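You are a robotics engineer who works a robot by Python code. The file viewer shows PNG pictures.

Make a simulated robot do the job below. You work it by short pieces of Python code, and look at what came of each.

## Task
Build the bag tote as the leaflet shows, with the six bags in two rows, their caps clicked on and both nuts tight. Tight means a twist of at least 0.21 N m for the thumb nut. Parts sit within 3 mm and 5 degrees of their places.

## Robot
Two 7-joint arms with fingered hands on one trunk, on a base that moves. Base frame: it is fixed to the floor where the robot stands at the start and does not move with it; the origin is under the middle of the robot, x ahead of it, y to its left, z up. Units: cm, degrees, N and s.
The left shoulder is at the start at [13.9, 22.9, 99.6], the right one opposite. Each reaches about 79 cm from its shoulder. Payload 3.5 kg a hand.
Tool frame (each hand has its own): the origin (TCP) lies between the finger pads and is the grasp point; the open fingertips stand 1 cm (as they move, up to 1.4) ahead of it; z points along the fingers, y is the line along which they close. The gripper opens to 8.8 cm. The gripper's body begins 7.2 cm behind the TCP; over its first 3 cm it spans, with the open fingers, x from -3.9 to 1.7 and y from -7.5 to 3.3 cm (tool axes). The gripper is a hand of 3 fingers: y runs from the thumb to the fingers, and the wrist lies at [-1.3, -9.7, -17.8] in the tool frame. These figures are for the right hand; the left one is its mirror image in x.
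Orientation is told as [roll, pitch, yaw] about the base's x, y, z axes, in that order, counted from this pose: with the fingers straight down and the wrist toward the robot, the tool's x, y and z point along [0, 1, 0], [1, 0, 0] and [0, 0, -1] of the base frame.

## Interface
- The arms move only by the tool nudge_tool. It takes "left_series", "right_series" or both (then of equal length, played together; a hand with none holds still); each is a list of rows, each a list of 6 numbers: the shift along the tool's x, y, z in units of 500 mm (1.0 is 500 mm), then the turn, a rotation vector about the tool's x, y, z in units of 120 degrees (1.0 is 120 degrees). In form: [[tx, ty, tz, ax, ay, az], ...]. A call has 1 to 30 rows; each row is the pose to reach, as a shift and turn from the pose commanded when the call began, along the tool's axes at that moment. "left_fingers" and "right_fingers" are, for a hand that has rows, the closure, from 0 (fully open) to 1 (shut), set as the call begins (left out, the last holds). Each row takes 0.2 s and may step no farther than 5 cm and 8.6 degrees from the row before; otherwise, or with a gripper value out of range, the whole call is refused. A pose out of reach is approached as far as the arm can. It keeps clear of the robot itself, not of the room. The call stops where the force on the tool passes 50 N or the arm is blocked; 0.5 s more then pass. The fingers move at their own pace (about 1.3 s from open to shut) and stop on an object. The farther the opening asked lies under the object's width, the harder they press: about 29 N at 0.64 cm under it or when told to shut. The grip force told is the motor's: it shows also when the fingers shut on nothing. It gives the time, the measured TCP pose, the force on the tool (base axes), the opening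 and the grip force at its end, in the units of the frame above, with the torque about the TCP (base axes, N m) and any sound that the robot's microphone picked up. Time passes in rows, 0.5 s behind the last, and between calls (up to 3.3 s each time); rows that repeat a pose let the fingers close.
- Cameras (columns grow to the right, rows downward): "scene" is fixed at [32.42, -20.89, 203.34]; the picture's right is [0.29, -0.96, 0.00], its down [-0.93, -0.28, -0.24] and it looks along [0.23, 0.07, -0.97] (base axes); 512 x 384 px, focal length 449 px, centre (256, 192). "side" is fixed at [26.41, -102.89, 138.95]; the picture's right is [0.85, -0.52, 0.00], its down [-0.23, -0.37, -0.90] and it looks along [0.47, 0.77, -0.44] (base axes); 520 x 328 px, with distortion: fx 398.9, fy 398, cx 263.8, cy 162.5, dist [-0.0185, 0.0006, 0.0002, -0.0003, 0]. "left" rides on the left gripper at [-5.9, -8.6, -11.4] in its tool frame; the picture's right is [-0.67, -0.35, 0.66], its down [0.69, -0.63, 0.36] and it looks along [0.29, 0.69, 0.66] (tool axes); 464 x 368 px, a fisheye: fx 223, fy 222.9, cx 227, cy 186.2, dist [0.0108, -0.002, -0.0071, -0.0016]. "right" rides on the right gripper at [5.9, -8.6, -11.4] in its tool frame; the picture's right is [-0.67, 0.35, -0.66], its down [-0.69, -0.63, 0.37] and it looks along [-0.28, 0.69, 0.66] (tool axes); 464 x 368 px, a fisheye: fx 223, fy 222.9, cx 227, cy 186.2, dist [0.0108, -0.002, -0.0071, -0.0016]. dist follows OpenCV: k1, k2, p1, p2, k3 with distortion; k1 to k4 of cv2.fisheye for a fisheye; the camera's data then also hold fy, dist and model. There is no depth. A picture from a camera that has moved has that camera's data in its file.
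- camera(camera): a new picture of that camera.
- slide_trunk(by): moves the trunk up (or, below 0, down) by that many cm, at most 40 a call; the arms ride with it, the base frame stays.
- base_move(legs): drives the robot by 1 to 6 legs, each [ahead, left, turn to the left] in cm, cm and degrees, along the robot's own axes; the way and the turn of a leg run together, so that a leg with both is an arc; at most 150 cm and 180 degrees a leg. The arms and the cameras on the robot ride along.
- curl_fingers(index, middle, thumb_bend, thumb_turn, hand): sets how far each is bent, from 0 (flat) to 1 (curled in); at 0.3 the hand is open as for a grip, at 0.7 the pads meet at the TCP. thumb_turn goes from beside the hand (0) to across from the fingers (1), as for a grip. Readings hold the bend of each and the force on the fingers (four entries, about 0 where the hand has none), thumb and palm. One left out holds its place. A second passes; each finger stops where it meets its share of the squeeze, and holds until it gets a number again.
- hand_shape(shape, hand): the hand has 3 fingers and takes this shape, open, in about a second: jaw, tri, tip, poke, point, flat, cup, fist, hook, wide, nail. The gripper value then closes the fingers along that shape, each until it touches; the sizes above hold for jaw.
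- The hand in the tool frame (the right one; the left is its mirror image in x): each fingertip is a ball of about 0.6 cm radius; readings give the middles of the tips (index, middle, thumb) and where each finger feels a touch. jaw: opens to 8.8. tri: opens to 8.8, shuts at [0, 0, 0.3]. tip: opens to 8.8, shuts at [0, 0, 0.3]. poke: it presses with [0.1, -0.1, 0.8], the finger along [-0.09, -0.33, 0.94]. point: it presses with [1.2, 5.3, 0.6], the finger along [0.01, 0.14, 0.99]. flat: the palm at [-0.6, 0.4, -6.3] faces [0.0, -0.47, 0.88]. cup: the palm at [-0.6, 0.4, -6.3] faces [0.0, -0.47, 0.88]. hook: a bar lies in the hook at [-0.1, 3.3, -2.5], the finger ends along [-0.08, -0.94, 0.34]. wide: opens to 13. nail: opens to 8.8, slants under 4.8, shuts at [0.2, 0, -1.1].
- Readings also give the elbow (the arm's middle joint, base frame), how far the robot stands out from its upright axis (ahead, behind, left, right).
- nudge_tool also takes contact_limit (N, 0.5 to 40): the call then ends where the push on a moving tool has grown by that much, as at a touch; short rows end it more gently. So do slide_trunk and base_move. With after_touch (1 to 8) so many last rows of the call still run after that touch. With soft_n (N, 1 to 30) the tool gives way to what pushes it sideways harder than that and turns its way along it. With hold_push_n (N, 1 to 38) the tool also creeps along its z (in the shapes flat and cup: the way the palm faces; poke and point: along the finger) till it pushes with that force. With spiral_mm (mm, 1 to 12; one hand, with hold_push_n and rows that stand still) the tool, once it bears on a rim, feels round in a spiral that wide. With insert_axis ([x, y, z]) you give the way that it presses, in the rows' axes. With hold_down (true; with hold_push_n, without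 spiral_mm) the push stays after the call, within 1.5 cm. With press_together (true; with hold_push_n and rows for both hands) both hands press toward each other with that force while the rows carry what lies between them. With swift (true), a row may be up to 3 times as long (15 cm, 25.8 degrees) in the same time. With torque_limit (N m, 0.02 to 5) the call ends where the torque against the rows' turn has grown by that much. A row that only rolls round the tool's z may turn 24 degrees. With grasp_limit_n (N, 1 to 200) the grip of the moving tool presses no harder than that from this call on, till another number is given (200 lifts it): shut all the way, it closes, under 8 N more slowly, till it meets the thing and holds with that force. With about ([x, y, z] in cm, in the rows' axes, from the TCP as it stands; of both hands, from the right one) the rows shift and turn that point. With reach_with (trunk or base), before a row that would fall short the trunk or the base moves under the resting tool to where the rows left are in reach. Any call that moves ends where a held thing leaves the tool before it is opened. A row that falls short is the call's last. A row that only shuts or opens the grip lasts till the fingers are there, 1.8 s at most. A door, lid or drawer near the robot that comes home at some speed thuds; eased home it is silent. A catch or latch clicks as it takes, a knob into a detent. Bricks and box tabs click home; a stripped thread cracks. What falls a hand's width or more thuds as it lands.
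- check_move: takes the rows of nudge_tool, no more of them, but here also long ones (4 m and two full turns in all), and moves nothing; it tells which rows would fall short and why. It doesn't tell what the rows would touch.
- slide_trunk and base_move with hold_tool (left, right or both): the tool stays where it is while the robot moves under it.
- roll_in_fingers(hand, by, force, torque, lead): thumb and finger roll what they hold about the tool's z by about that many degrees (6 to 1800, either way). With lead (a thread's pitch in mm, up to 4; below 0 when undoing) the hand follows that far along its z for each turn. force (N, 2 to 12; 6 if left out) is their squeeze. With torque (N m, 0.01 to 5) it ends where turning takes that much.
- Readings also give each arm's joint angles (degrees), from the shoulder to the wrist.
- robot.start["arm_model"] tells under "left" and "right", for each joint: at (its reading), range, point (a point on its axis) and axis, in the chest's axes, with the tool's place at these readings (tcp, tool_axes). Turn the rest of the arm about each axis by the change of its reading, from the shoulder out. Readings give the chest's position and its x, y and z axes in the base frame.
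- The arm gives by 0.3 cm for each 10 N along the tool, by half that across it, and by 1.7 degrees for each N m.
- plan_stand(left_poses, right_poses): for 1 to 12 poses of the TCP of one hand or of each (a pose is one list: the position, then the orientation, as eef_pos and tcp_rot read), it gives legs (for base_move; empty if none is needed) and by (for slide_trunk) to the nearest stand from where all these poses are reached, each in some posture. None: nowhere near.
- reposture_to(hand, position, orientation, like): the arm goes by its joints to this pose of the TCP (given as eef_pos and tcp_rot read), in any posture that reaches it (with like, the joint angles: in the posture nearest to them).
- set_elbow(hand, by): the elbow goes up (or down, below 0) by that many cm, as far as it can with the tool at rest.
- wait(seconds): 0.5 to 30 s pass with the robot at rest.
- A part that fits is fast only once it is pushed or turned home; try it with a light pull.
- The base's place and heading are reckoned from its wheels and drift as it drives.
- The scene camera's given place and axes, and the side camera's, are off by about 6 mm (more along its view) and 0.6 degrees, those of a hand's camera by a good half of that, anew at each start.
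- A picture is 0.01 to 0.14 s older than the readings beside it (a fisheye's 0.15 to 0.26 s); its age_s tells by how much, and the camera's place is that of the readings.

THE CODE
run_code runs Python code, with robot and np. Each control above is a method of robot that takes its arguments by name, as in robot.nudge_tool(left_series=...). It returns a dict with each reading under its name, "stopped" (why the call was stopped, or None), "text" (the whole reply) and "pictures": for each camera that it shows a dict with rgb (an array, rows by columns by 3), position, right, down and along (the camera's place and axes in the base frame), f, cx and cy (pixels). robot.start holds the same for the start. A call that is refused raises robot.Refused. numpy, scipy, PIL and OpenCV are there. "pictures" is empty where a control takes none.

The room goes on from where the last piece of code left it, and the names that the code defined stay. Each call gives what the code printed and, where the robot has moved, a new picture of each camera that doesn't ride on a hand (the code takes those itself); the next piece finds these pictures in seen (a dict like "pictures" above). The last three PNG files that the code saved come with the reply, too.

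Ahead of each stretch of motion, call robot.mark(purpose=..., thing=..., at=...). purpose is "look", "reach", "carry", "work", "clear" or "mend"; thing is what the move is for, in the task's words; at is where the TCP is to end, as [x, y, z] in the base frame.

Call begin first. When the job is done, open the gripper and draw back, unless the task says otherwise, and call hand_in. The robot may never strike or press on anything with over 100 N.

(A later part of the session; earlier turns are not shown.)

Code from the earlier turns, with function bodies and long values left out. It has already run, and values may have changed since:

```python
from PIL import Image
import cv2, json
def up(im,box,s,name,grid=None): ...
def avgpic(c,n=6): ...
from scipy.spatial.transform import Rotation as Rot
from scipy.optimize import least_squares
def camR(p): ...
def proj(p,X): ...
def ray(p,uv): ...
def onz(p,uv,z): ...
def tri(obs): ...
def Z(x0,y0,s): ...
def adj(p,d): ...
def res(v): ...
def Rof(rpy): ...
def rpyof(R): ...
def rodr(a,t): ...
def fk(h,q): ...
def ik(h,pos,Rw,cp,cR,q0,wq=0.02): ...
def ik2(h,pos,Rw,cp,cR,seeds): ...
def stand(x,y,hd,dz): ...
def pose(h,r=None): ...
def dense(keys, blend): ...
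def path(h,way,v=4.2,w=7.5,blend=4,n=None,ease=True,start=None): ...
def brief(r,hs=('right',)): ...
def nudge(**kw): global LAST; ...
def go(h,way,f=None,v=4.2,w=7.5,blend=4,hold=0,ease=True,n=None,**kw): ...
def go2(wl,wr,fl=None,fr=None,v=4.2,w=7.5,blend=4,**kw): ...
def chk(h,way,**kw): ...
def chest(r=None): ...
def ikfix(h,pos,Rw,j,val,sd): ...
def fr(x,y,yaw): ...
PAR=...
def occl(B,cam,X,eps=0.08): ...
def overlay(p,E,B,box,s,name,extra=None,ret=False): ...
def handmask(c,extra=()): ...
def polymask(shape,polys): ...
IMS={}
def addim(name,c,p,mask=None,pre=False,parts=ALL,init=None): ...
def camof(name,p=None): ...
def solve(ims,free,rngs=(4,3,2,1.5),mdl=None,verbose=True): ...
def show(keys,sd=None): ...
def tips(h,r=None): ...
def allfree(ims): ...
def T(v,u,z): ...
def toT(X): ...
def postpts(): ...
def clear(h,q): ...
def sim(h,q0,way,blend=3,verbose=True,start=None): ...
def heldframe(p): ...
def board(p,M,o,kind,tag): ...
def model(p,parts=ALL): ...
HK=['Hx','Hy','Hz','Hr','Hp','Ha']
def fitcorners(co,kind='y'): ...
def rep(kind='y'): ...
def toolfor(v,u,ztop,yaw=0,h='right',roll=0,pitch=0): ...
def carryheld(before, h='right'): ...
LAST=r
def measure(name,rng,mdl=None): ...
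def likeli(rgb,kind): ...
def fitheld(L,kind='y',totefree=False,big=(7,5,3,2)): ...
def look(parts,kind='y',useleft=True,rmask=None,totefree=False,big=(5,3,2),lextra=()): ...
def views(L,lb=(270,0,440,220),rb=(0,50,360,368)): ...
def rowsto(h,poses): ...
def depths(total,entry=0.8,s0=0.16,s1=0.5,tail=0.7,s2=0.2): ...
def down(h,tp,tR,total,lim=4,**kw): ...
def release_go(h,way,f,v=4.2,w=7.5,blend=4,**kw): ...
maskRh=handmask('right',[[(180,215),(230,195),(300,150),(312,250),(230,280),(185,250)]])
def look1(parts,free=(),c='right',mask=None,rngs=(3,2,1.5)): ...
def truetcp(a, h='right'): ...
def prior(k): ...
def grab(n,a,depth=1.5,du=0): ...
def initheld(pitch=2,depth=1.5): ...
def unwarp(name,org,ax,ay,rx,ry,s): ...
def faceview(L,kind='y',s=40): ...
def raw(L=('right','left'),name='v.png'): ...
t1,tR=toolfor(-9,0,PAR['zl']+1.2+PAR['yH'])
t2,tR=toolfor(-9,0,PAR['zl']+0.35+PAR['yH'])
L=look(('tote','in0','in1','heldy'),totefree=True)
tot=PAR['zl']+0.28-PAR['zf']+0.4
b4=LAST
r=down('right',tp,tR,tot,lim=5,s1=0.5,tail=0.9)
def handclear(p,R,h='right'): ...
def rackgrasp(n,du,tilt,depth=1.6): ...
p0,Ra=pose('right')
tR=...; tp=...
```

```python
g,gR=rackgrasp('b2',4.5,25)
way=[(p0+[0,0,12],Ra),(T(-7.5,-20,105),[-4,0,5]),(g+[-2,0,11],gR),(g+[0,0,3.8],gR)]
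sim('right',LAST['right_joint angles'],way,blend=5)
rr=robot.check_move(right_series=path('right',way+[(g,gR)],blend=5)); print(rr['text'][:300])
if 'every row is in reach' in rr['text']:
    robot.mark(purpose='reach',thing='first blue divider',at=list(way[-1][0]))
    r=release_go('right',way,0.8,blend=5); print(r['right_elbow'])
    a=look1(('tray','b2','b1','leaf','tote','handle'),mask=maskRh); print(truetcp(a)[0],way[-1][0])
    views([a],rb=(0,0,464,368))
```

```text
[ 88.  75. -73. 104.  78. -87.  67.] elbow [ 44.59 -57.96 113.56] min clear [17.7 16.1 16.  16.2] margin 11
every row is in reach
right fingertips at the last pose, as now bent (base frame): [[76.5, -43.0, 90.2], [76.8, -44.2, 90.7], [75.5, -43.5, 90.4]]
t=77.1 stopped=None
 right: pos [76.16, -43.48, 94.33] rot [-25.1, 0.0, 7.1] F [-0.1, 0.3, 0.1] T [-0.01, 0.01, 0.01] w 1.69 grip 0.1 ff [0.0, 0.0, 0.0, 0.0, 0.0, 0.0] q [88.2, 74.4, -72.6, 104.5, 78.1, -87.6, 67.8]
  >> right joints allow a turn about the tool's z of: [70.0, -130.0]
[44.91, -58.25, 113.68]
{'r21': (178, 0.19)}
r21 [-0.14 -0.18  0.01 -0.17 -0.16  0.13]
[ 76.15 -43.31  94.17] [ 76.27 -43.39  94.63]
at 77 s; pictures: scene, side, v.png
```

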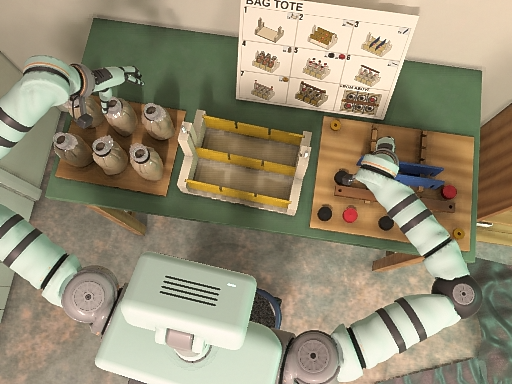

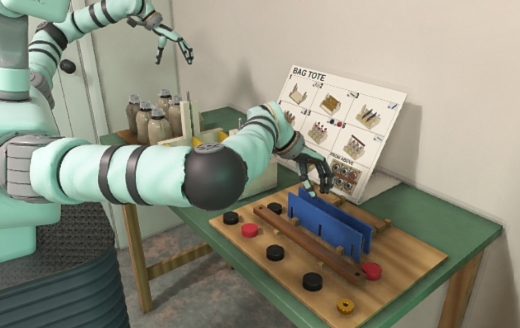

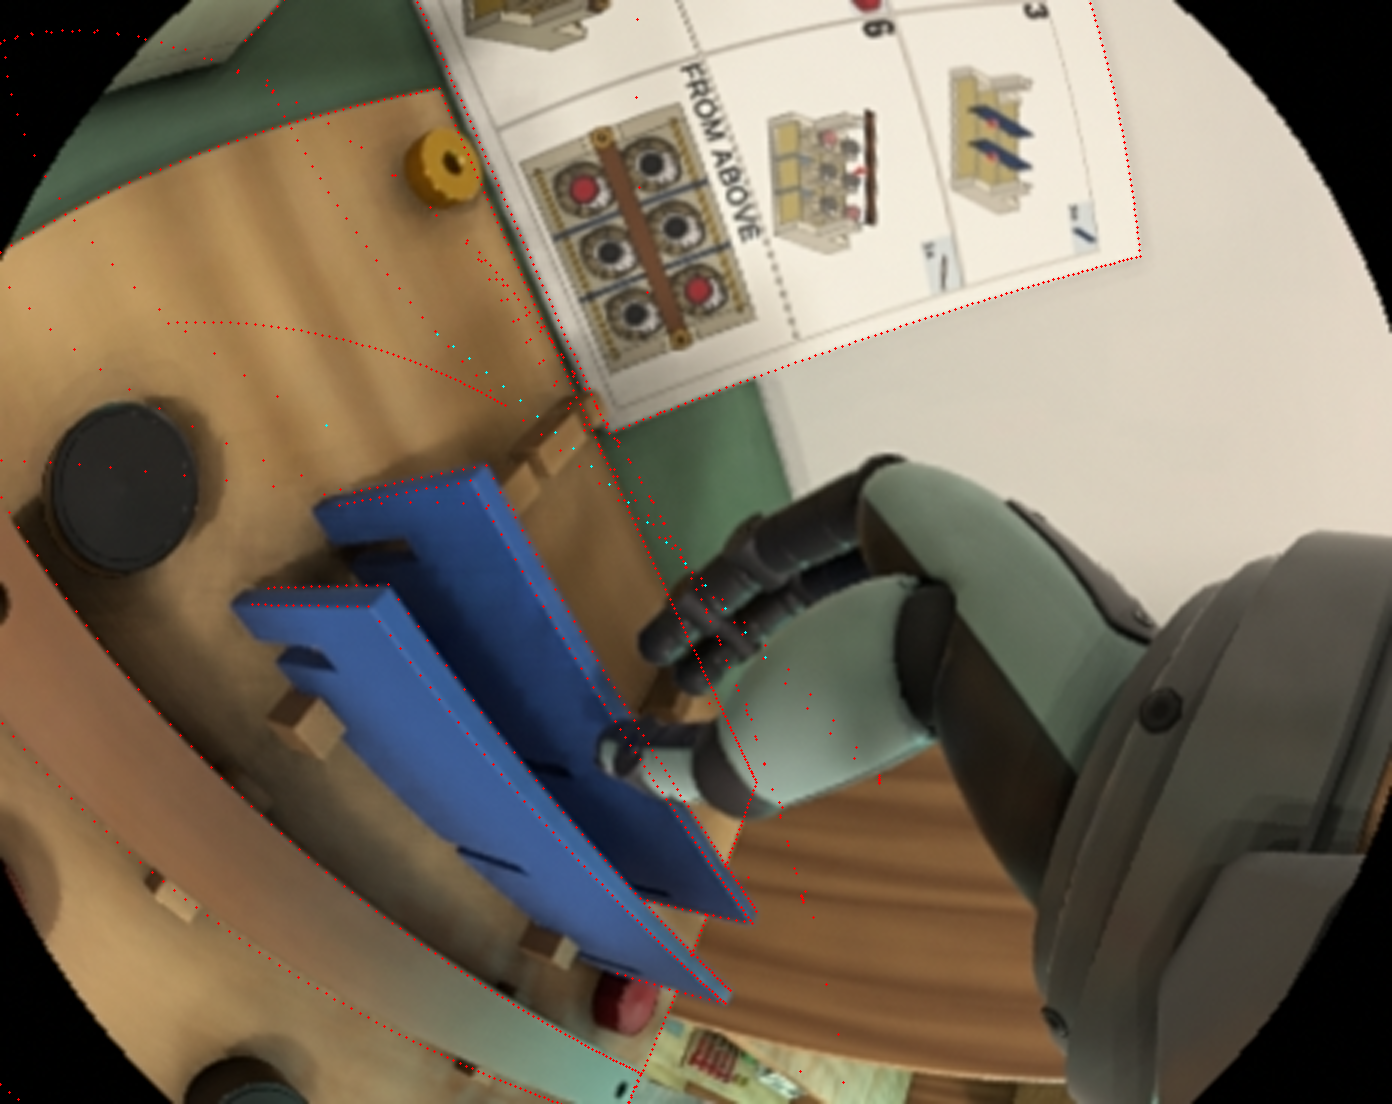

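```python
def overlay(p,E,B,box,s,name,extra=None,ret=False):
    x0,y0,x1,y1=box
    c=cv2.resize(np.ascontiguousarray(p['rgb'][y0:y1,x0:x1]),None,fx=s,fy=s,interpolation=cv2.INTER_CUBIC)
    for A,Bb,k,tag in E:
        X=A+(Bb-A)*np.linspace(0,1,max(3,int(np.linalg.norm(Bb-A)*3)))[:,None]
        vd=X-p['position']; X=X[(vd@p['along']>0.3*np.linalg.norm(vd,axis=1))&~occl(B,p['position'],X)]
        if len(X)==0: continue
        for u,v in proj(p,X): cv2.circle(c,(int((u-x0+.5)*s),int((v-y0+.5)*s)),1,(255,0,0) if k!='d' else (0,255,255),-1)
    if extra is not None:
        for u,v in proj(p,extra): cv2.circle(c,(int((u-x0+.5)*s),int((v-y0+.5)*s)),2,(0,255,0),-1)
    if ret: return c
    Image.fromarray(c).save(name)
TP=('tote','in0','in1','in2')
addim('sc22','scene',avgpic('scene',4),np.zeros((384,512),bool),parts=TP+('leaf',)); addim('l22','left',avgpic('left',4),parts=TP+('leaf',))
IMS['l22']['mask']|=polymask((368,464),[[(330,0),(464,0),(464,45),(330,45)]])
IU=[f'i{i}{a_}' for i in range(3) for a_ in 'uv']
sd=solve(['sc22','l22'],['tx','ty','tyaw']+IU+allfree(['l22']),rngs=(2,1.5,1.5)); show(['tx','ty','tyaw']+IU,sd)
M,o=fr(PAR['tx'],PAR['ty'],PAR['tyaw']); out=[]
for nm in ['sc22','l22']:
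    im=unwarp(nm,o+[0,0,PAR['zl']],-M[:,1],M[:,0],(-16,16),(-11,11),32)
    for x in [-4.85,-4.15,4.15,4.85,-13.7,13.7]: im[::5,int((x+16)*32)]=(0,255,255)
    out.append(im)
Image.fromarray(np.vstack(out)).save('a.png')
def grab2(n,a,du=4.5,tilt=25):
    pt,Rt=truetcp(a); p,R=pose('right'); tg,gR=rackgrasp(n,du,tilt); D=gR@Rt.T; tg2=tg+(p-pt)
    robot.mark(purpose='reach',thing='blue divider',at=list(tg))
    r=go('right',[(tg2+[0,0,2.6],D@R),(tg2,D@R)],v=1.2,blend=0.5,contact_limit=5)
    if not r['stopped']: r=nudge(right_series=[[0]*6],right_fingers=1.0); print(r['right_fingertips'],r.get('right_touch'))
    return r
r=grab2('b2',a)
```

```text
{'sc22': (365, 0.09), 'l22': (430, 0.11)}
tx=66.80±0.02, ty=-8.55±0.02, tyaw=3.71±0.06, i0u=0.07±0.18, i0v=0.08±0.02, i1u=-0.17±0.30, i1v=0.05±0.03, i2u=0.01±0.98, i2v=0.03±0.02
t=79.1 stopped=None
 right: pos [76.31, -43.61, 91.18] rot [-25.1, 0.1, 7.6] F [-0.5, -0.1, -0.1] T [-0.01, 0.03, 0.02] w 1.69 grip 0.0 ff [0.0, 0.1, 0.0, 0.0, 0.1, 0.1] q [84.5, 73.0, -73.4, 104.1, 73.0, -84.5, 68.5]
  >> right joints allow a turn about the tool's z of: [70.0, -140.0]
t=80.6 stopped=None
 right: pos [76.33, -43.63, 91.18] rot [-25.2, 0.1, 7.8] F [0.4, -0.1, -0.6] T [0.01, -0.03, 0.03] w 0.04 grip 28.8 ff [17.9, 10.0, 0.1, 0.0, 27.5, 0.0] q [84.5, 73.1, -73.4, 104.1, 73.0, -84.4, 68.5]
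  >> right joints allow a turn about the tool's z of: [70.0, -140.0]
[[0.49, 0.59, 0.26], [-1.22, 0.6, 0.32], [0.03, -0.64, 0.28]] [[0.5, 0.34, 0.33], [-1.18, 0.29, 0.33], [-0.04, -0.28, 0.19]]
at 81 s; pictures: scene, side, a.png
```

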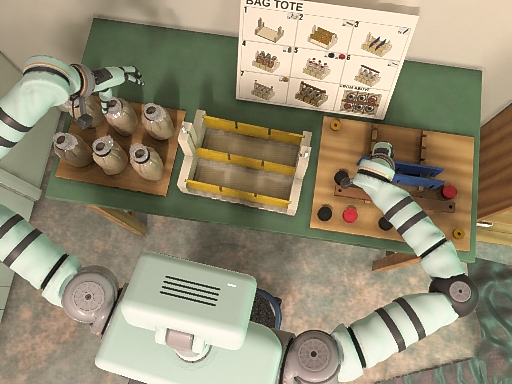

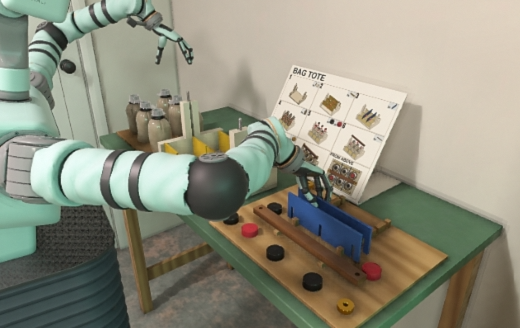

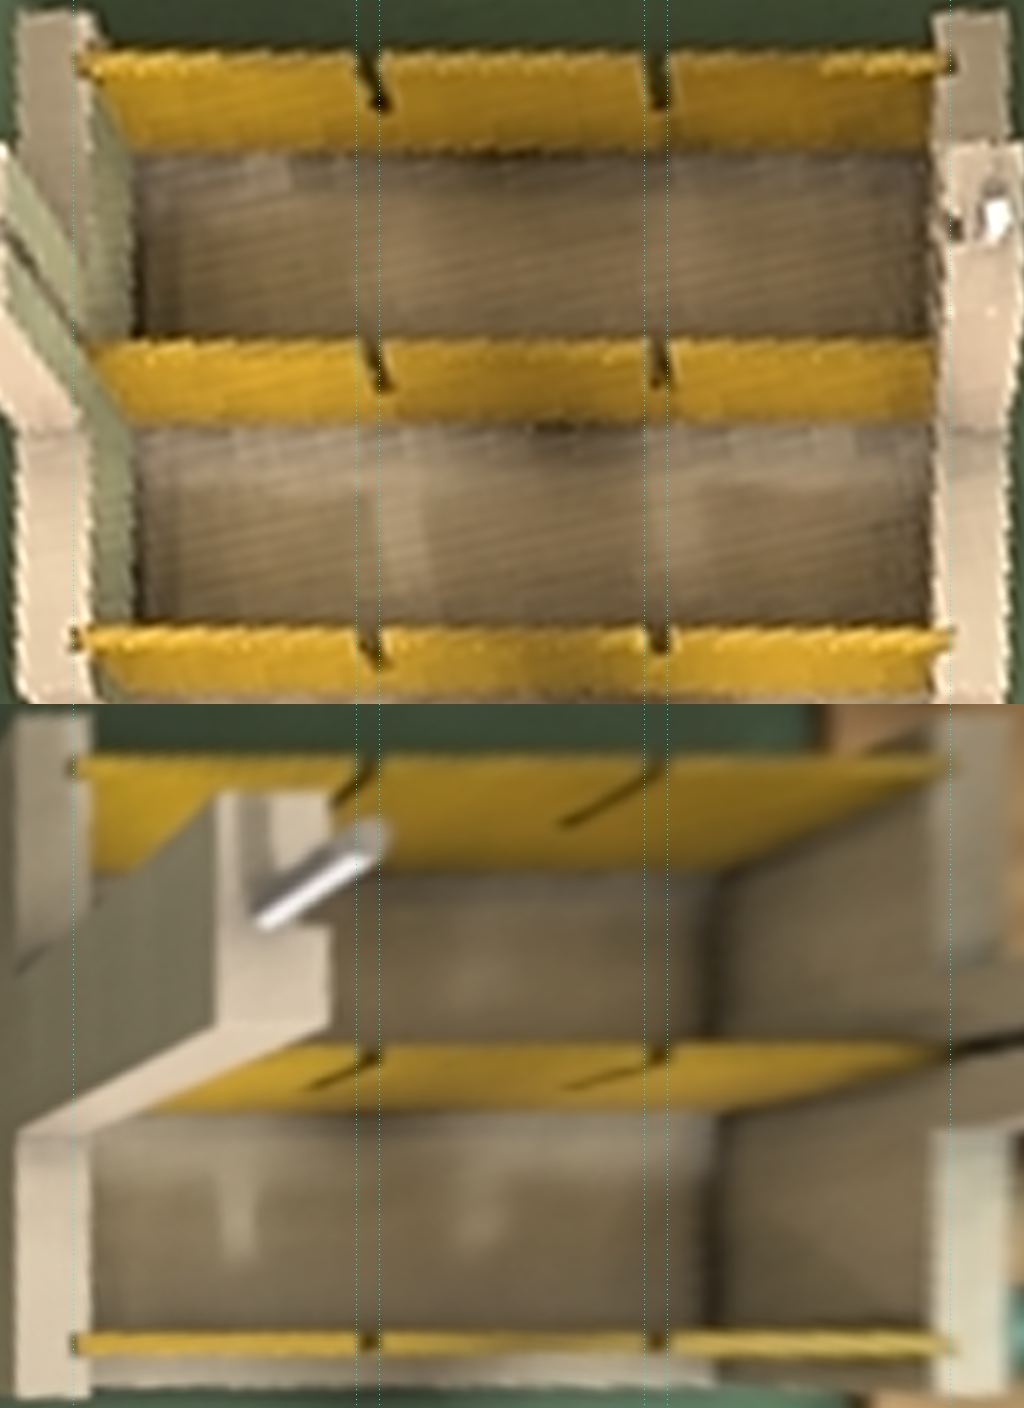

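```python
def rep(kind='y'):
    M,o=heldframe(PAR); L=PAR[kind+'L'] if kind=='y' else 9.0
    for nm,a in [('bottom +',[0,L,-PAR['yH']]),('bottom -',[0,-L,-PAR['yH']]),('top +',[0,L,0]),('top -',[0,-L,0])]: print(nm,toT(M@a+o))
    p,R=pose('right'); print('in tool',R.T@(o-p),'axes',(R.T@M).T.round(3).tolist())
def heldfromrack(n):
    PAR.update(zip(HK,[PAR[n+'x'],PAR[n+'y'],PAR['bz'],0,0,PAR[n+'a']]))
heldfromrack('b2'); b4=LAST
p0,Ra=pose('right'); tR=Rof([-25,-3,93.5])
way=[(p0+[0,0,11],Ra),(T(2,-24,115.5),[-25,-1,42]),(T(-4.5,4.5,115),tR),(T(-4.5,4.5,100),tR)]
sim('right',LAST['right_joint angles'],way+[(T(-4.5,4.5,91),tR)],blend=5)
rows=path('right',way,blend=5,v=4.2); print(len(rows))
rr=robot.check_move(right_series=rows); print(rr['text'][:300])
if 'every row is in reach' in rr['text']:
    robot.mark(purpose='carry',thing='first blue divider to the left slots',at=list(way[-1][0]))
    r=go('right',way,blend=5,v=4.2); print(r['right_elbow'],r['right_fingertips'],r.get('right_touch')); carryheld(b4)
    L=look(TP+('heldb',),kind='b',big=(12,8,5,3,2)); rep('b'); views(L,lb=(270,0,464,220),rb=(0,0,400,368)); faceview(L,'b')
```

```text
[ 82.  36. -62. 113.  77. -67.  12.] elbow [ 53.3  -43.45 103.45] min clear [13.8  9.7 12.1 12.6] margin 30
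21
every row is in reach
right fingertips at the last pose, as now bent (base frame): [[61.8, -3.6, 99.6], [63.3, -3.5, 100.3], [62.2, -4.7, 99.8]]
t=85.8 stopped=None
 right: pos [62.2, -4.12, 100.12] rot [-24.9, -3.0, 93.1] F [0.3, -0.4, 0.5] T [-0.02, 0.01, 0.02] w 0.0 grip 29.1 ff [5.3, 23.7, 0.0, 0.0, 28.4, 0.0] q [92.8, 38.9, -58.2, 112.2, 91.0, -72.3, 14.5]
  >> right joints allow a turn about the tool's z of: [100.0, -250.0]
[54.48, -43.33, 109.88] [[0.32, -0.97, -0.5], [-0.93, 0.97, 0.33], [-1.73, 0.68, -0.59]] [[0.02, -1.05, -0.64], [-1.2, 2.03, -0.66], [-1.59, 0.84, -0.42]]
{'l22': (6, 0.17)}
Hx=66.65, Hy=-4.59, Hz=99.53, Hr=0.43, Hp=-3.06, Ha=92.95
{'r22': (173, 0.25), 'l22': (327, 0.1)}
Hx=66.67±0.05, Hy=-4.84±0.06, Hz=99.31±0.08, Hr=0.27±0.52, Hp=-5.26±0.70, Ha=93.66±0.18, tx=66.80, ty=-8.55, tyaw=3.71
r22 [-0.13  0.01 -0.02 -0.03 -0.22 -0.05]
l22 [-0.15 -0.02  0.01 -0.03 -0.17 -0.03]
bottom + [-8.92  4.32 92.8 ]
bottom - [ 9.08  4.31 92.72]
top + [-8.89  3.71 99.35]
top - [ 9.11  3.71 99.27]
in tool [-3.69 -1.01  2.55] axes [[-0.008, 0.999, -0.04], [0.905, -0.01, -0.426], [-0.426, -0.039, -0.904]]
at 86 s; pictures: scene, side, v.png, f.png
```

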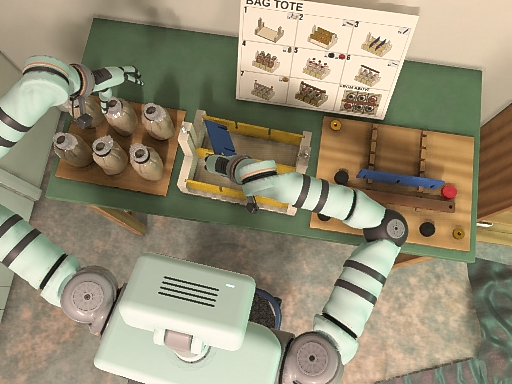

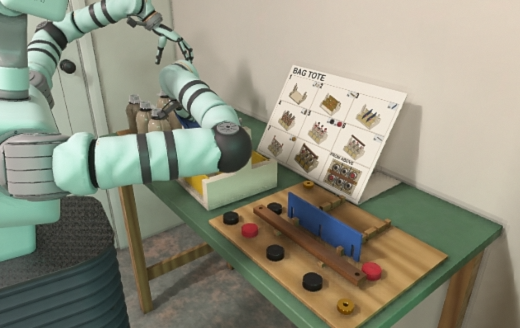

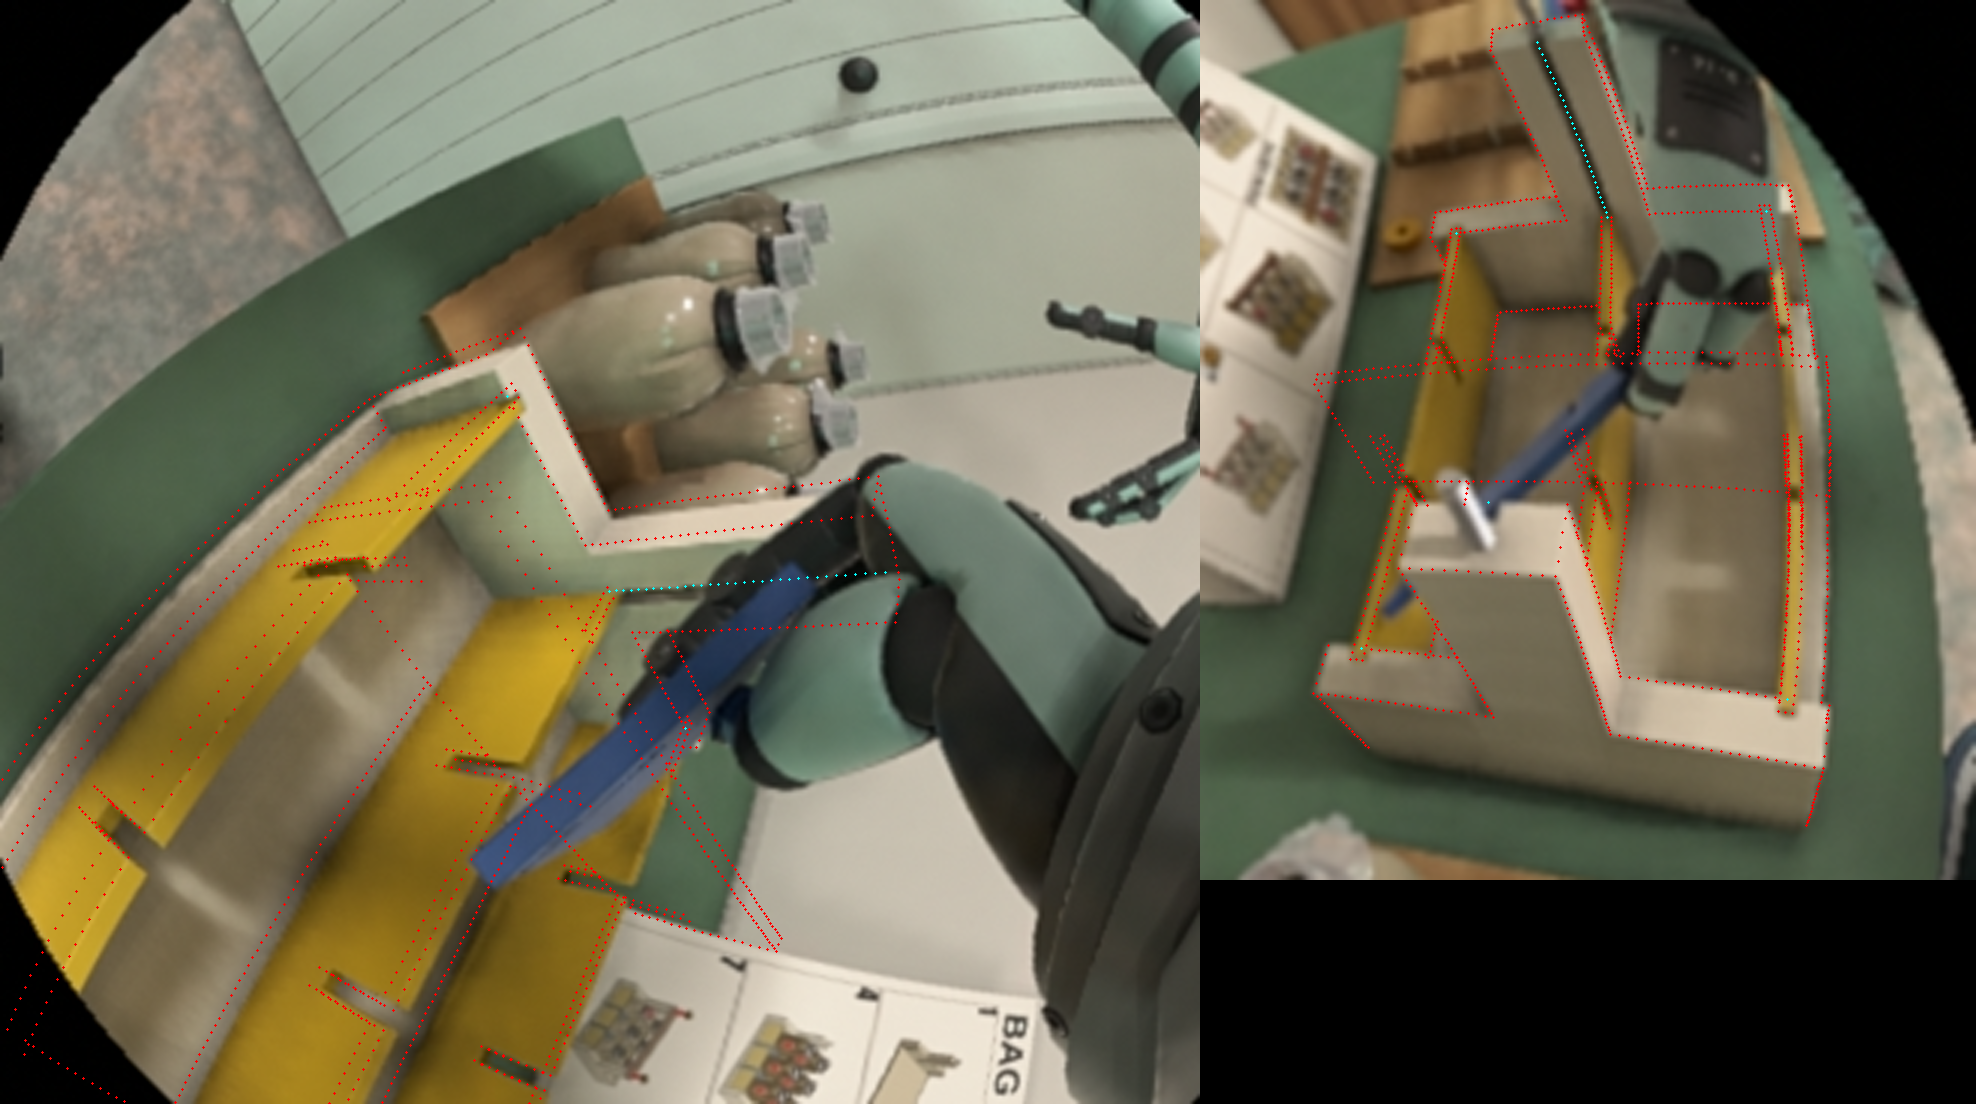

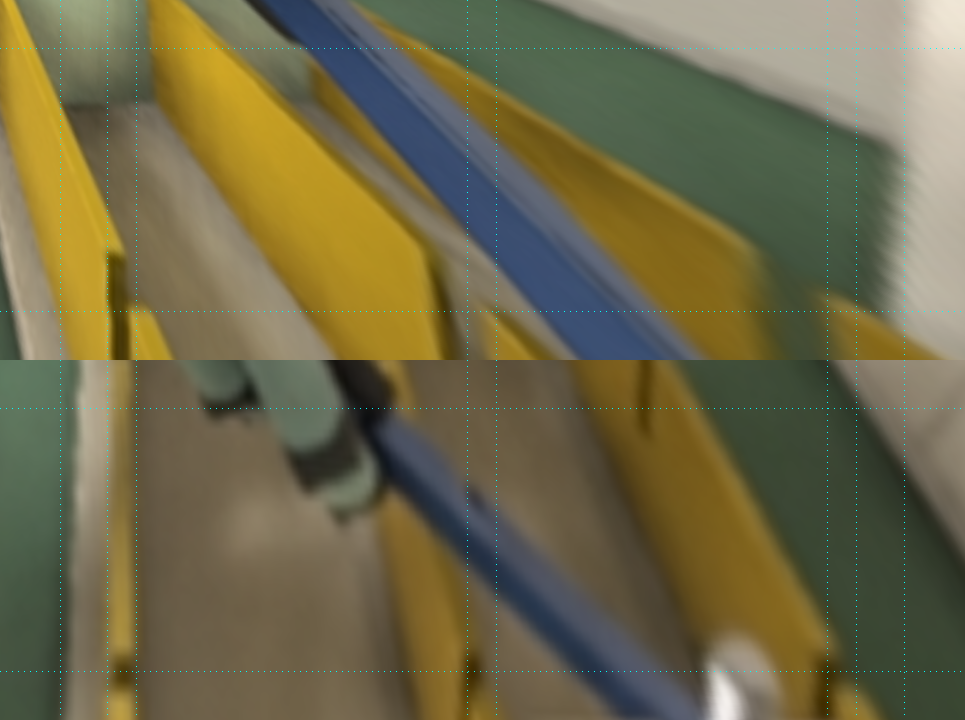

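```python
print(LAST['text'])
PM={c:avgpic(c,3) for c in ['scene','side','left','right']}
up(PM['scene']['rgb'],(170,100,300,215),9,'a.png',10)
up(PM['left']['rgb'],(290,20,450,190),7,'b.png',10)
up(PM['right']['rgb'],(130,140,340,320),6,'c.png',10)
```

```text
clock: 85.8
left_eef_pos: [66.86, 19.18, 113.05]
left_tcp_rot: [-0.2, 0.0, -30.0]
left_ft_force: [0.0, -0.7, -0.2]
left_ft_torque: [0.02, 0.02, 0.01]
left_width: 8.75
left_gripper_force: 0.0
left_shape: jaw
left_bend: [0.3, 0.3, 0.3, 0.97]
left_finger forces: [0.0, 0.0, 0.1, 0.1, 0.0, 0.0]
left_fingertips: [[-0.53, 4.88, 0.19], [0.8, 4.97, 0.24], [0.07, -5.0, 0.0]]
left_joint angles: [106.5, 96.2, -67.2, 101.9, 134.5, -84.6, 29.3]
left_elbow: [35.1, 37.83, 121.19]
right_eef_pos: [62.2, -4.12, 100.12]
right_tcp_rot: [-24.9, -3.0, 93.1]
right_ft_force: [0.3, -0.4, 0.5]
right_ft_torque: [-0.02, 0.01, 0.02]
right_width: 0.0
right_gripper_force: 29.1
right_shape: jaw
right_bend: [0.77, 0.66, 0.76, 1.0]
right_finger forces: [5.3, 23.7, 0.0, 0.0, 28.4, 0.0]
right_fingertips: [[0.32, -0.97, -0.5], [-0.93, 0.97, 0.33], [-1.73, 0.68, -0.59]]
right_touch: [[0.02, -1.05, -0.64], [-1.2, 2.03, -0.66], [-1.59, 0.84, -0.42]]
right_joint angles: [92.8, 38.9, -58.2, 112.2, 91.0, -72.3, 14.5]
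right_elbow: [54.48, -43.33, 109.88]
right joints allow a turn about the tool's z of: [100.0, -250.0]
trunk travel left (down, up): [-17.5, 28.0]
robot x, y, heading: [15.7, -11.58, 0.1]
stands out: [57.5, 23.8, 57.2, 36.9]
chest position: [19.16, -11.79, 109.75]
chest axes: [[0.9786, -0.0039, -0.2057], [0.0037, 1.0, -0.0012], [0.2057, 0.0004, 0.9786]]
at 86 s; pictures: a.png, b.png, c.png
```

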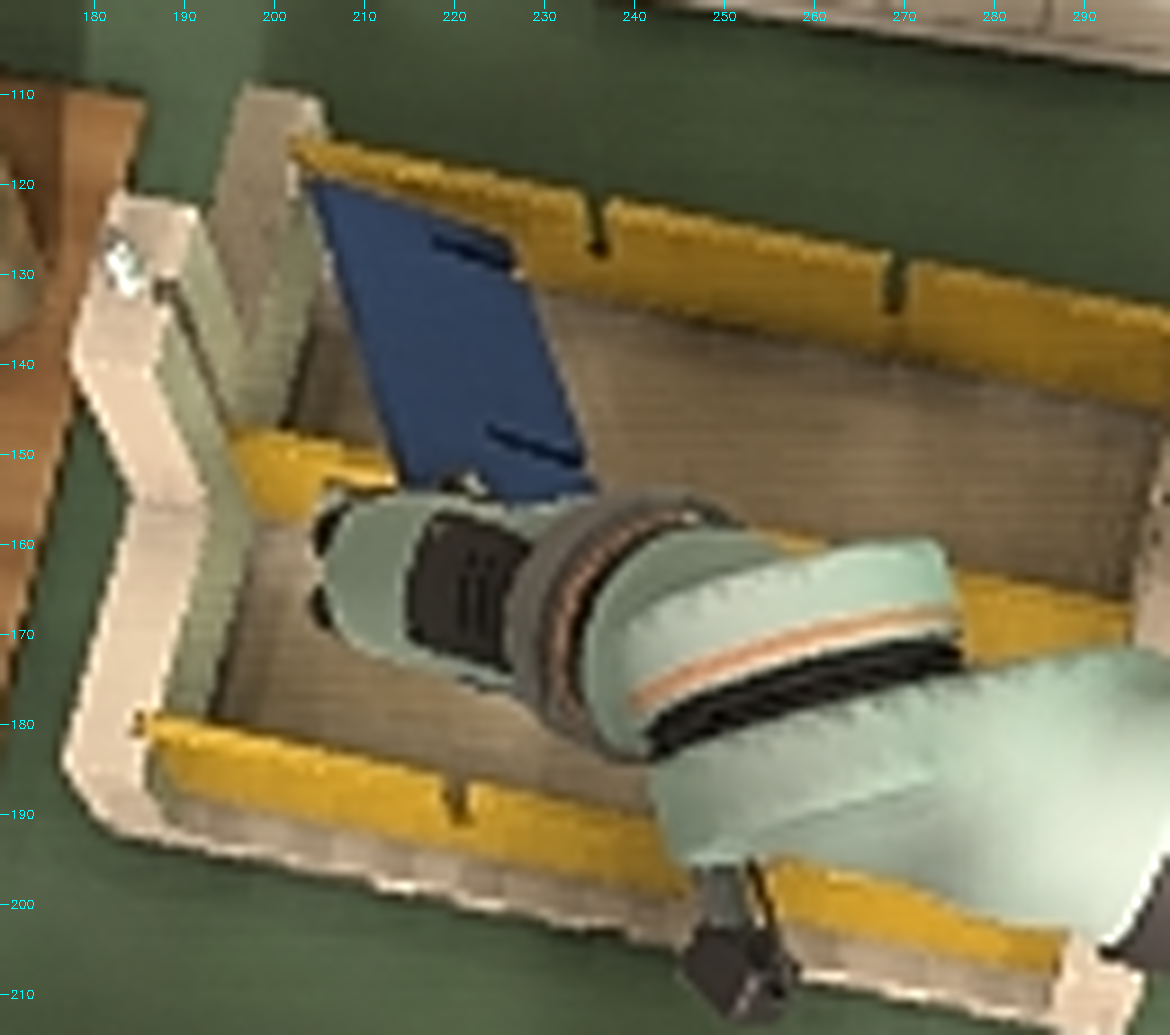

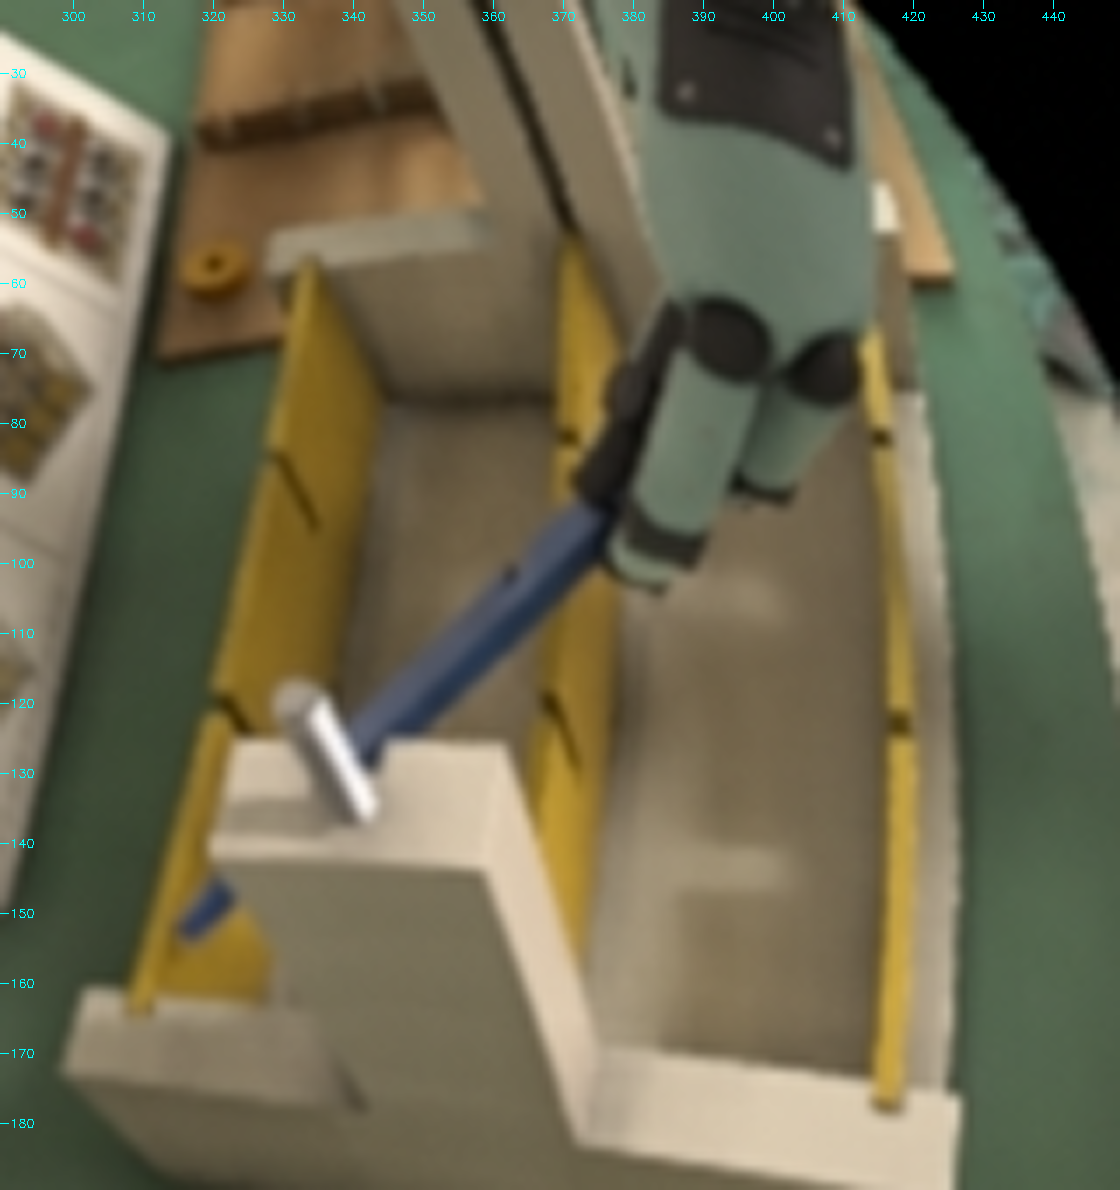

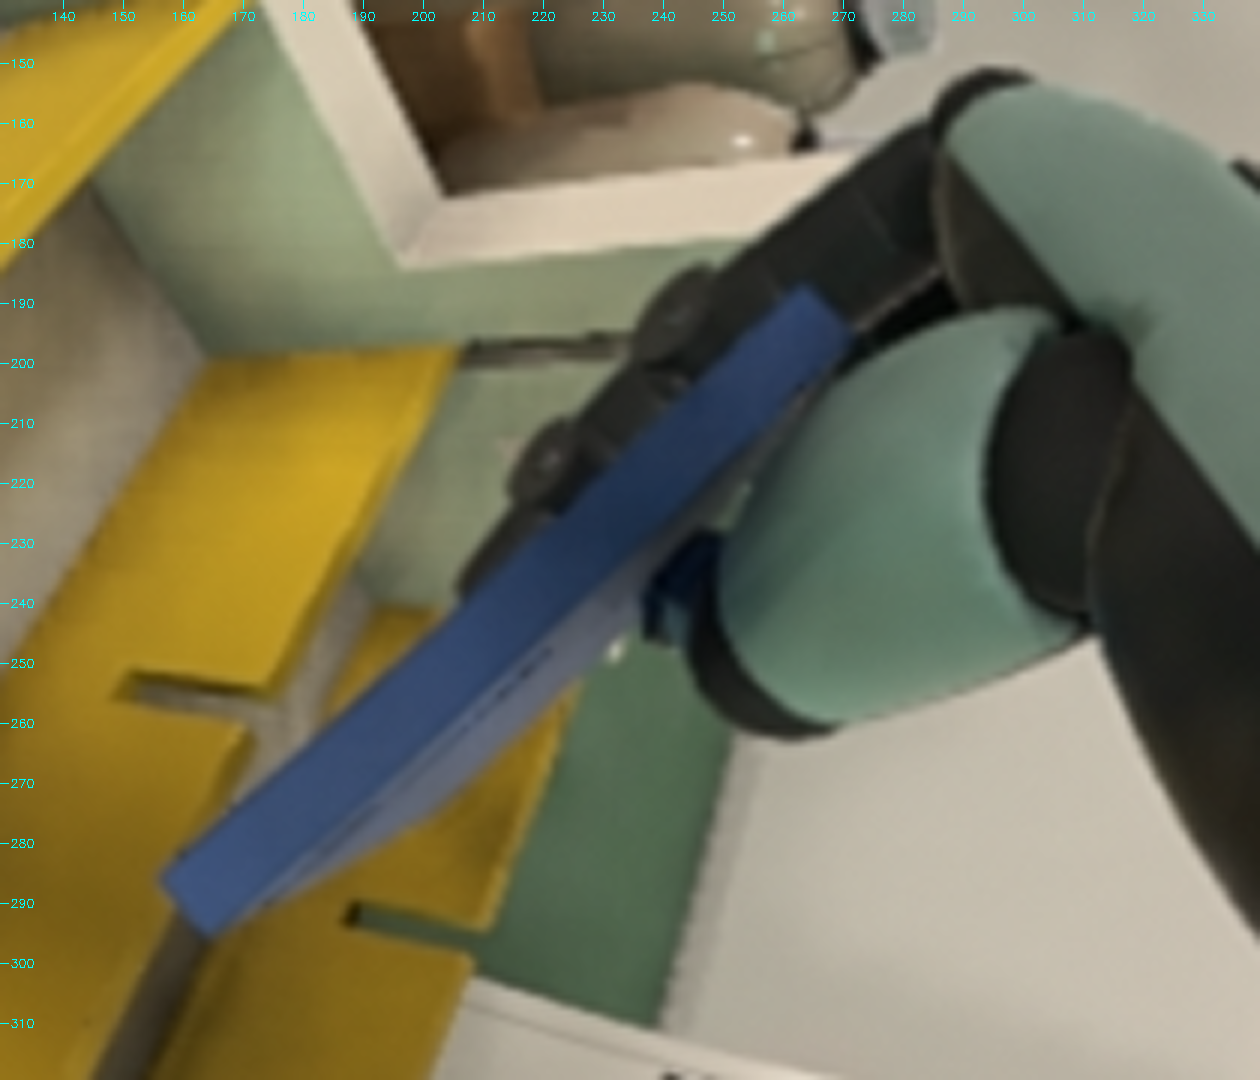

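```python
za=Z(170,100,9); zb=Z(290,20,7); zc=Z(130,140,6)
addim('scM','scene',PM['scene'],polymask((384,512),[[(0,0),(172,60),(172,384),(0,384)],[(203,152),(236,153),(275,158),(300,170),(400,220),(400,384),(200,384),(203,170)]]),parts=TP+('heldb',))
addim('lM','left',PM['left'],parts=TP+('heldb',)); addim('rM','right',PM['right'],parts=TP+('heldb',),mask=handmask('right',[[(235,230),(270,195),(300,150),(312,250),(250,270)]])&~polymask((368,464),[[(150,280),(262,180),(275,195),(235,240),(170,305)]]))
IMS['lM']['mask']|=polymask((368,464),[[(370,0),(464,0),(420,60),(390,108),(368,108),(368,88),(380,60)]])
t_=PAR['yt']; Lb=PAR['bL']; H=PAR['yH']
co=[('scM',(-t_,-Lb,0),za(307,180)),('scM',(-t_,-Lb,-H),za(507,238)),('scM',(-t_,-9,-H+3.3),za(432,240)),('scM',(-t_,0,-H+3.3),za(487,429)),('scM',(-t_,0,-H),za(584,464)),
('rM',(t_,Lb,0),zc(805,285)),('rM',(-t_,Lb,0),zc(852,330)),('rM',(t_,Lb,-H),zc(160,878)),('rM',(-t_,Lb,-H),zc(208,935)),('lM',(0,-Lb,0),zb(184,932))]
def fitpts(co,x0):
    def f(x):
        M=Rot.from_rotvec(x[3:]).as_matrix()
        return np.concatenate([proj(camof(n),M@np.array(X)+x[:3])[0]-uv for n,X,uv in co])
    s=least_squares(f,x0); PAR.update(zip(HK,[*s.x[:3],*Rot.from_rotvec(s.x[3:]).as_euler('xyz',degrees=True)])); print(s.fun)
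fitpts(co,[66,-2,98,*Rot.from_euler('xyz',[30,30,110],degrees=True).as_rotvec()])
show(HK)
LM=['rM','lM','scM']; sd=solve(LM,HK+allfree(LM),rngs=(3,2,1.5)); show(HK,sd)
M,o=heldframe(PAR)
for nm,a_ in [('near top',[0,Lb,0]),('near bottom',[0,Lb,-H]),('far top',[0,-Lb,0]),('far bottom',[0,-Lb,-H])]: print(nm,toT(M@a_+o))
p,R=pose('right'); print('tips in board frame',(tips('right')-o)@M); print('touch',(p+np.array(LAST['right_touch'])@R.T-o)@M)
print('board axes in tool',(R.T@M).T)
views(['rM','lM'],lb=(270,0,464,220),rb=(80,100,400,368))
```

```text
[ 1.31 -0.47  0.83  0.73 -0.45  0.06  0.47 -0.4   1.03 -0.62 -0.23 -0.84  0.79  0.3  -0.91 -0.25  0.3   0.57 -1.27  2.59]
Hx=65.98, Hy=-0.56, Hz=99.19, Hr=43.07, Hp=40.60, Ha=154.41
{'rM': (294, 0.28), 'lM': (363, 0.1), 'scM': (197, 0.11)}
Hx=65.94±0.03, Hy=-0.57±0.03, Hz=99.12±0.04, Hr=42.22±0.35, Hp=40.54±0.16, Ha=154.14±0.19
near top [ -8.2    3.5  104.51]
near bottom [ -7.63  -1.91 100.81]
far top [ 7.53 12.55 93.74]
far bottom [ 8.1   7.14 90.03]
tips in board frame [[ 0.53  5.82 -2.42]
 [ 0.34  3.8  -1.03]
 [-0.76  4.3  -0.7 ]]
touch [[ 0.19  5.83 -2.38]
 [ 0.13  4.04  0.41]
 [-0.53  4.16 -0.67]]
board axes in tool [[ 0.88  0.33  0.33]
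 [ 0.45 -0.41 -0.8 ]
 [-0.13  0.85 -0.51]]
at 86 s; pictures: v.png
```

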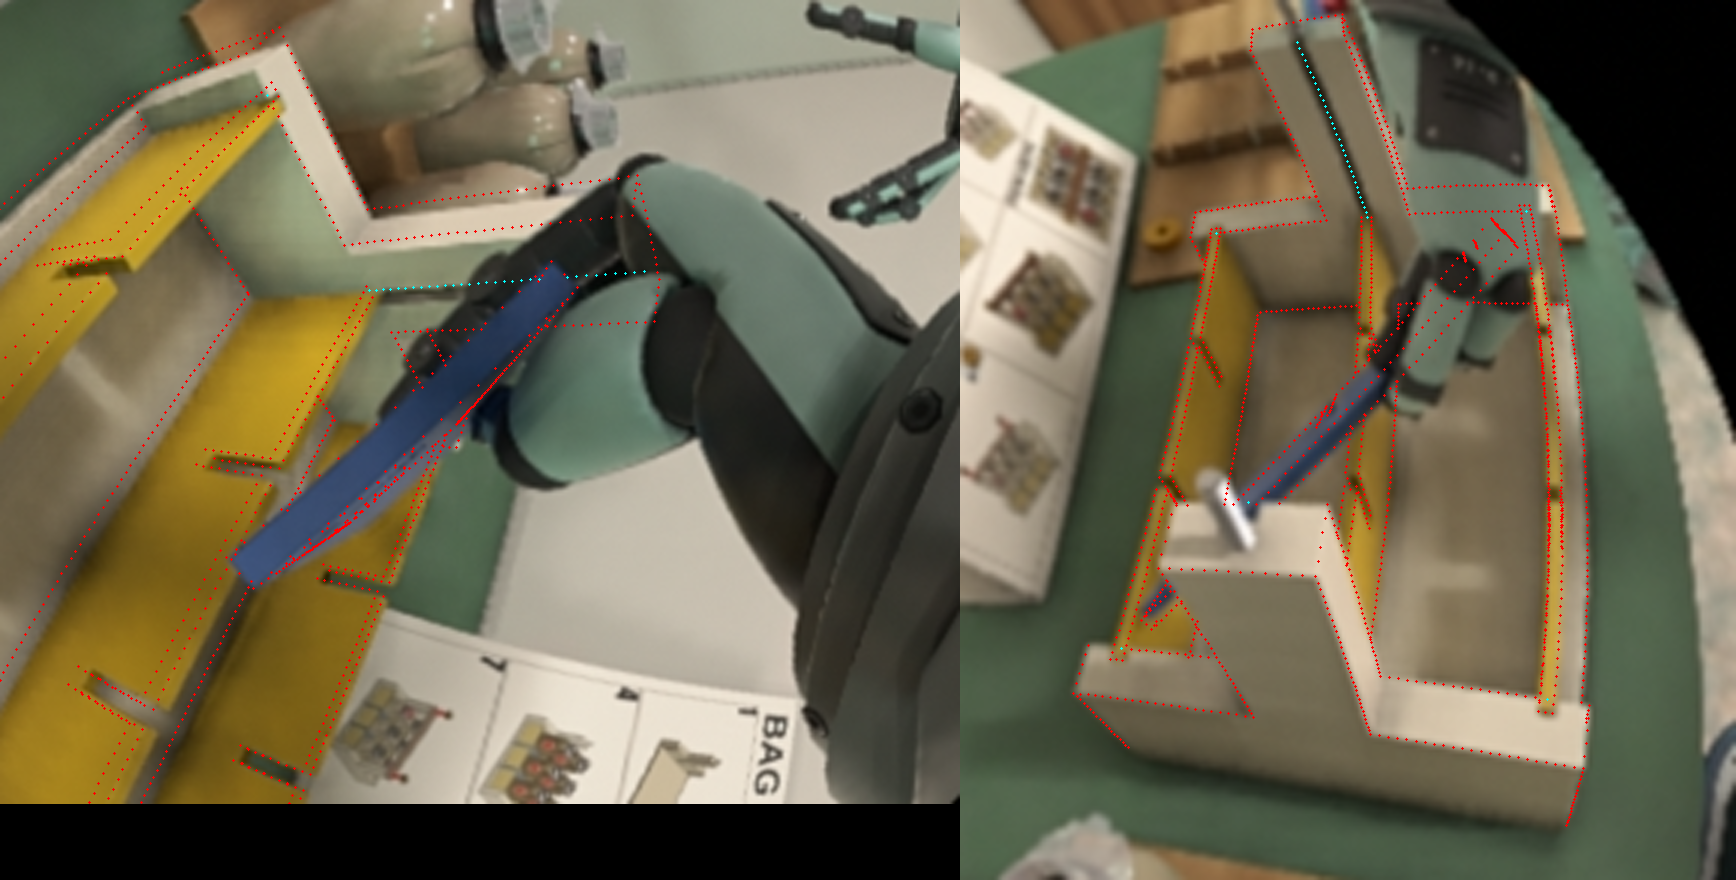

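```python
def toteboxes(parts=TP): return model(PAR,parts)[1]
def boxdist(X,B):
    d=np.full(len(X),99.)
    for M,o,lo,hi in B:
        a=(X-o)@M; d=np.minimum(d,np.linalg.norm(np.maximum(0,np.maximum(np.array(lo)-a,a-np.array(hi))),axis=1))
    return d
def studboxes():
    M,o=fr(PAR['tx'],PAR['ty'],PAR['tyaw']); return [(M,o,[-.4,s*14.45-.4,103],[.4,s*14.45+.4,106.7]) for s in(1,-1)]
def heldpts(kind='b'):
    M,o=heldframe(PAR); Lh=PAR[kind+'L']
    return np.array([M@[0,y,z]+o for y in np.linspace(-Lh,Lh,15) for z in np.linspace(0,-PAR['yH'],5)])
def sweep(h,way,pts,blend,start=None,B=None):
    p0,Ra=start or pose(h); loc=(pts-p0)@Ra; B=B or toteboxes()+studboxes(); out=[]; hc={}
    for rw in path(h,way,v=1.5,w=4,blend=blend,ease=False,start=(p0,Ra)):
        p=p0+Ra@np.array(rw[:3])*50; R=Ra@Rot.from_rotvec(np.radians(np.array(rw[3:])*120)).as_matrix()
        out.append(boxdist(p+loc@R.T,B).min())
        for k,v in handclear(p,R,h).items(): hc[k]=min(hc.get(k,99),v)
    print('held clearance',np.round(out,1),hc)
p0,Ra=pose('right'); M0,o0=heldframe(PAR)
for az,u,v in [(-120,1,0),(-105,1,0),(-135,1,2)]:
    Mt,_=fr(0,0,az-90); D=Mt@M0.T; ot=T(v,u,114.5); tp=ot+D@(p0-o0); tR=D@Ra
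    print(az,tp,rpyof(tR),np.degrees(Rot.from_matrix(D).magnitude()))
    way=[(p0+[-0.7,-0.7,10],Ra),(tp,tR)]
    sim('right',LAST['right_joint angles'],way,blend=4); sweep('right',way,heldpts(),4)
    gl=ot+Mt@[0,-0.4,-1.5]; gRl=Rof([0,0,az+90])
    w2=[(gl+[0,0,6],gRl),(gl,gRl),(T(0,-4.5,112),Rof([0,0,-86.3])),(T(0,-4.5,91),Rof([0,0,-86.3]))]
    sim('left',LAST['left_joint angles'],w2,blend=1); print(handclear(*w2[-1],'left'))
```

```text
-120 [ 63.66 -11.41 112.69] [-14.45 -58.15  99.19] 56.948939775978474
[ 60.  39. -18. 108. 129. -52. -30.] elbow [ 48.23 -48.77  96.49] min clear [16.7 12.1  9.5  8.4] margin 32
held clearance [0.8 1.  2.  3.3 3.4 3.8 4.  4.1 4.3 4.5 4.8 5.1 5.2 5.4 5.5 5.5 5.5 5.5 5.7 6.  6.5] {'knuckle': 5.6, 'palm': 6.2, 'flange': 4.3, 'wrist': 7.1, 'cam': 8.3}
[ 85.  42. -61.  92. 116. -73.  -2.] elbow [ 53.35  21.74 106.28] min clear [ 9.2  2.7  9.5 11.1] margin 24
{'knuckle': 3.9, 'palm': 8.6, 'flange': 6.6, 'wrist': 4.8, 'cam': 7.4}
-105 [ 64.76 -12.08 112.69] [-14.45 -58.15 114.19] 61.51176788344071
[ 66.  34. -19.  91. 153. -74. -38.] elbow [ 50.43 -45.89  98.08] min clear [16.6 11.4  8.5  7.4] margin 11
held clearance [0.8 1.  2.1 3.3 3.4 3.9 4.  4.  3.8 3.9 4.1 4.  4.1 4.  4.  3.8 3.8 3.5 3.5 3.8 4.3 4.4] {'knuckle': 5.6, 'palm': 5.3, 'flange': 3.6, 'wrist': 6.6, 'cam': 5.5}
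[ 83.  41. -59.  92. 115. -75.  -2.] elbow [ 53.29  21.62 105.62] min clear [ 9.   2.6  9.5 11.1] margin 25
{'knuckle': 3.9, 'palm': 8.6, 'flange': 6.6, 'wrist': 4.8, 'cam': 7.4}
-135 [ 64.76 -10.36 112.69] [-14.45 -58.15  84.19] 55.82465330025265
[ 61.  45. -25. 118.  95. -34.  -6.] elbow [ 47.74 -51.    98.16] min clear [16.6 13.2 10.6  9.6] margin 26
held clearance [0.8 0.9 2.  3.3 3.4 3.8 4.2 4.5 5.  5.5 6.  6.5 7.  7.5 7.9 8.2 8.4 8.7 9.1 9.3 9.1] {'knuckle': 5.6, 'palm': 7.2, 'flange': 5.4, 'wrist': 8.1, 'cam': 10.0}
[ 86.  42. -63.  92. 116. -71.  -3.] elbow [ 53.41  21.84 106.95] min clear [ 9.5  2.8  9.5 11.1] margin 23
{'knuckle': 3.9, 'palm': 8.6, 'flange': 6.6, 'wrist': 4.8, 'cam': 7.4}
at 86 s; pictures: none, as the robot has not moved
```

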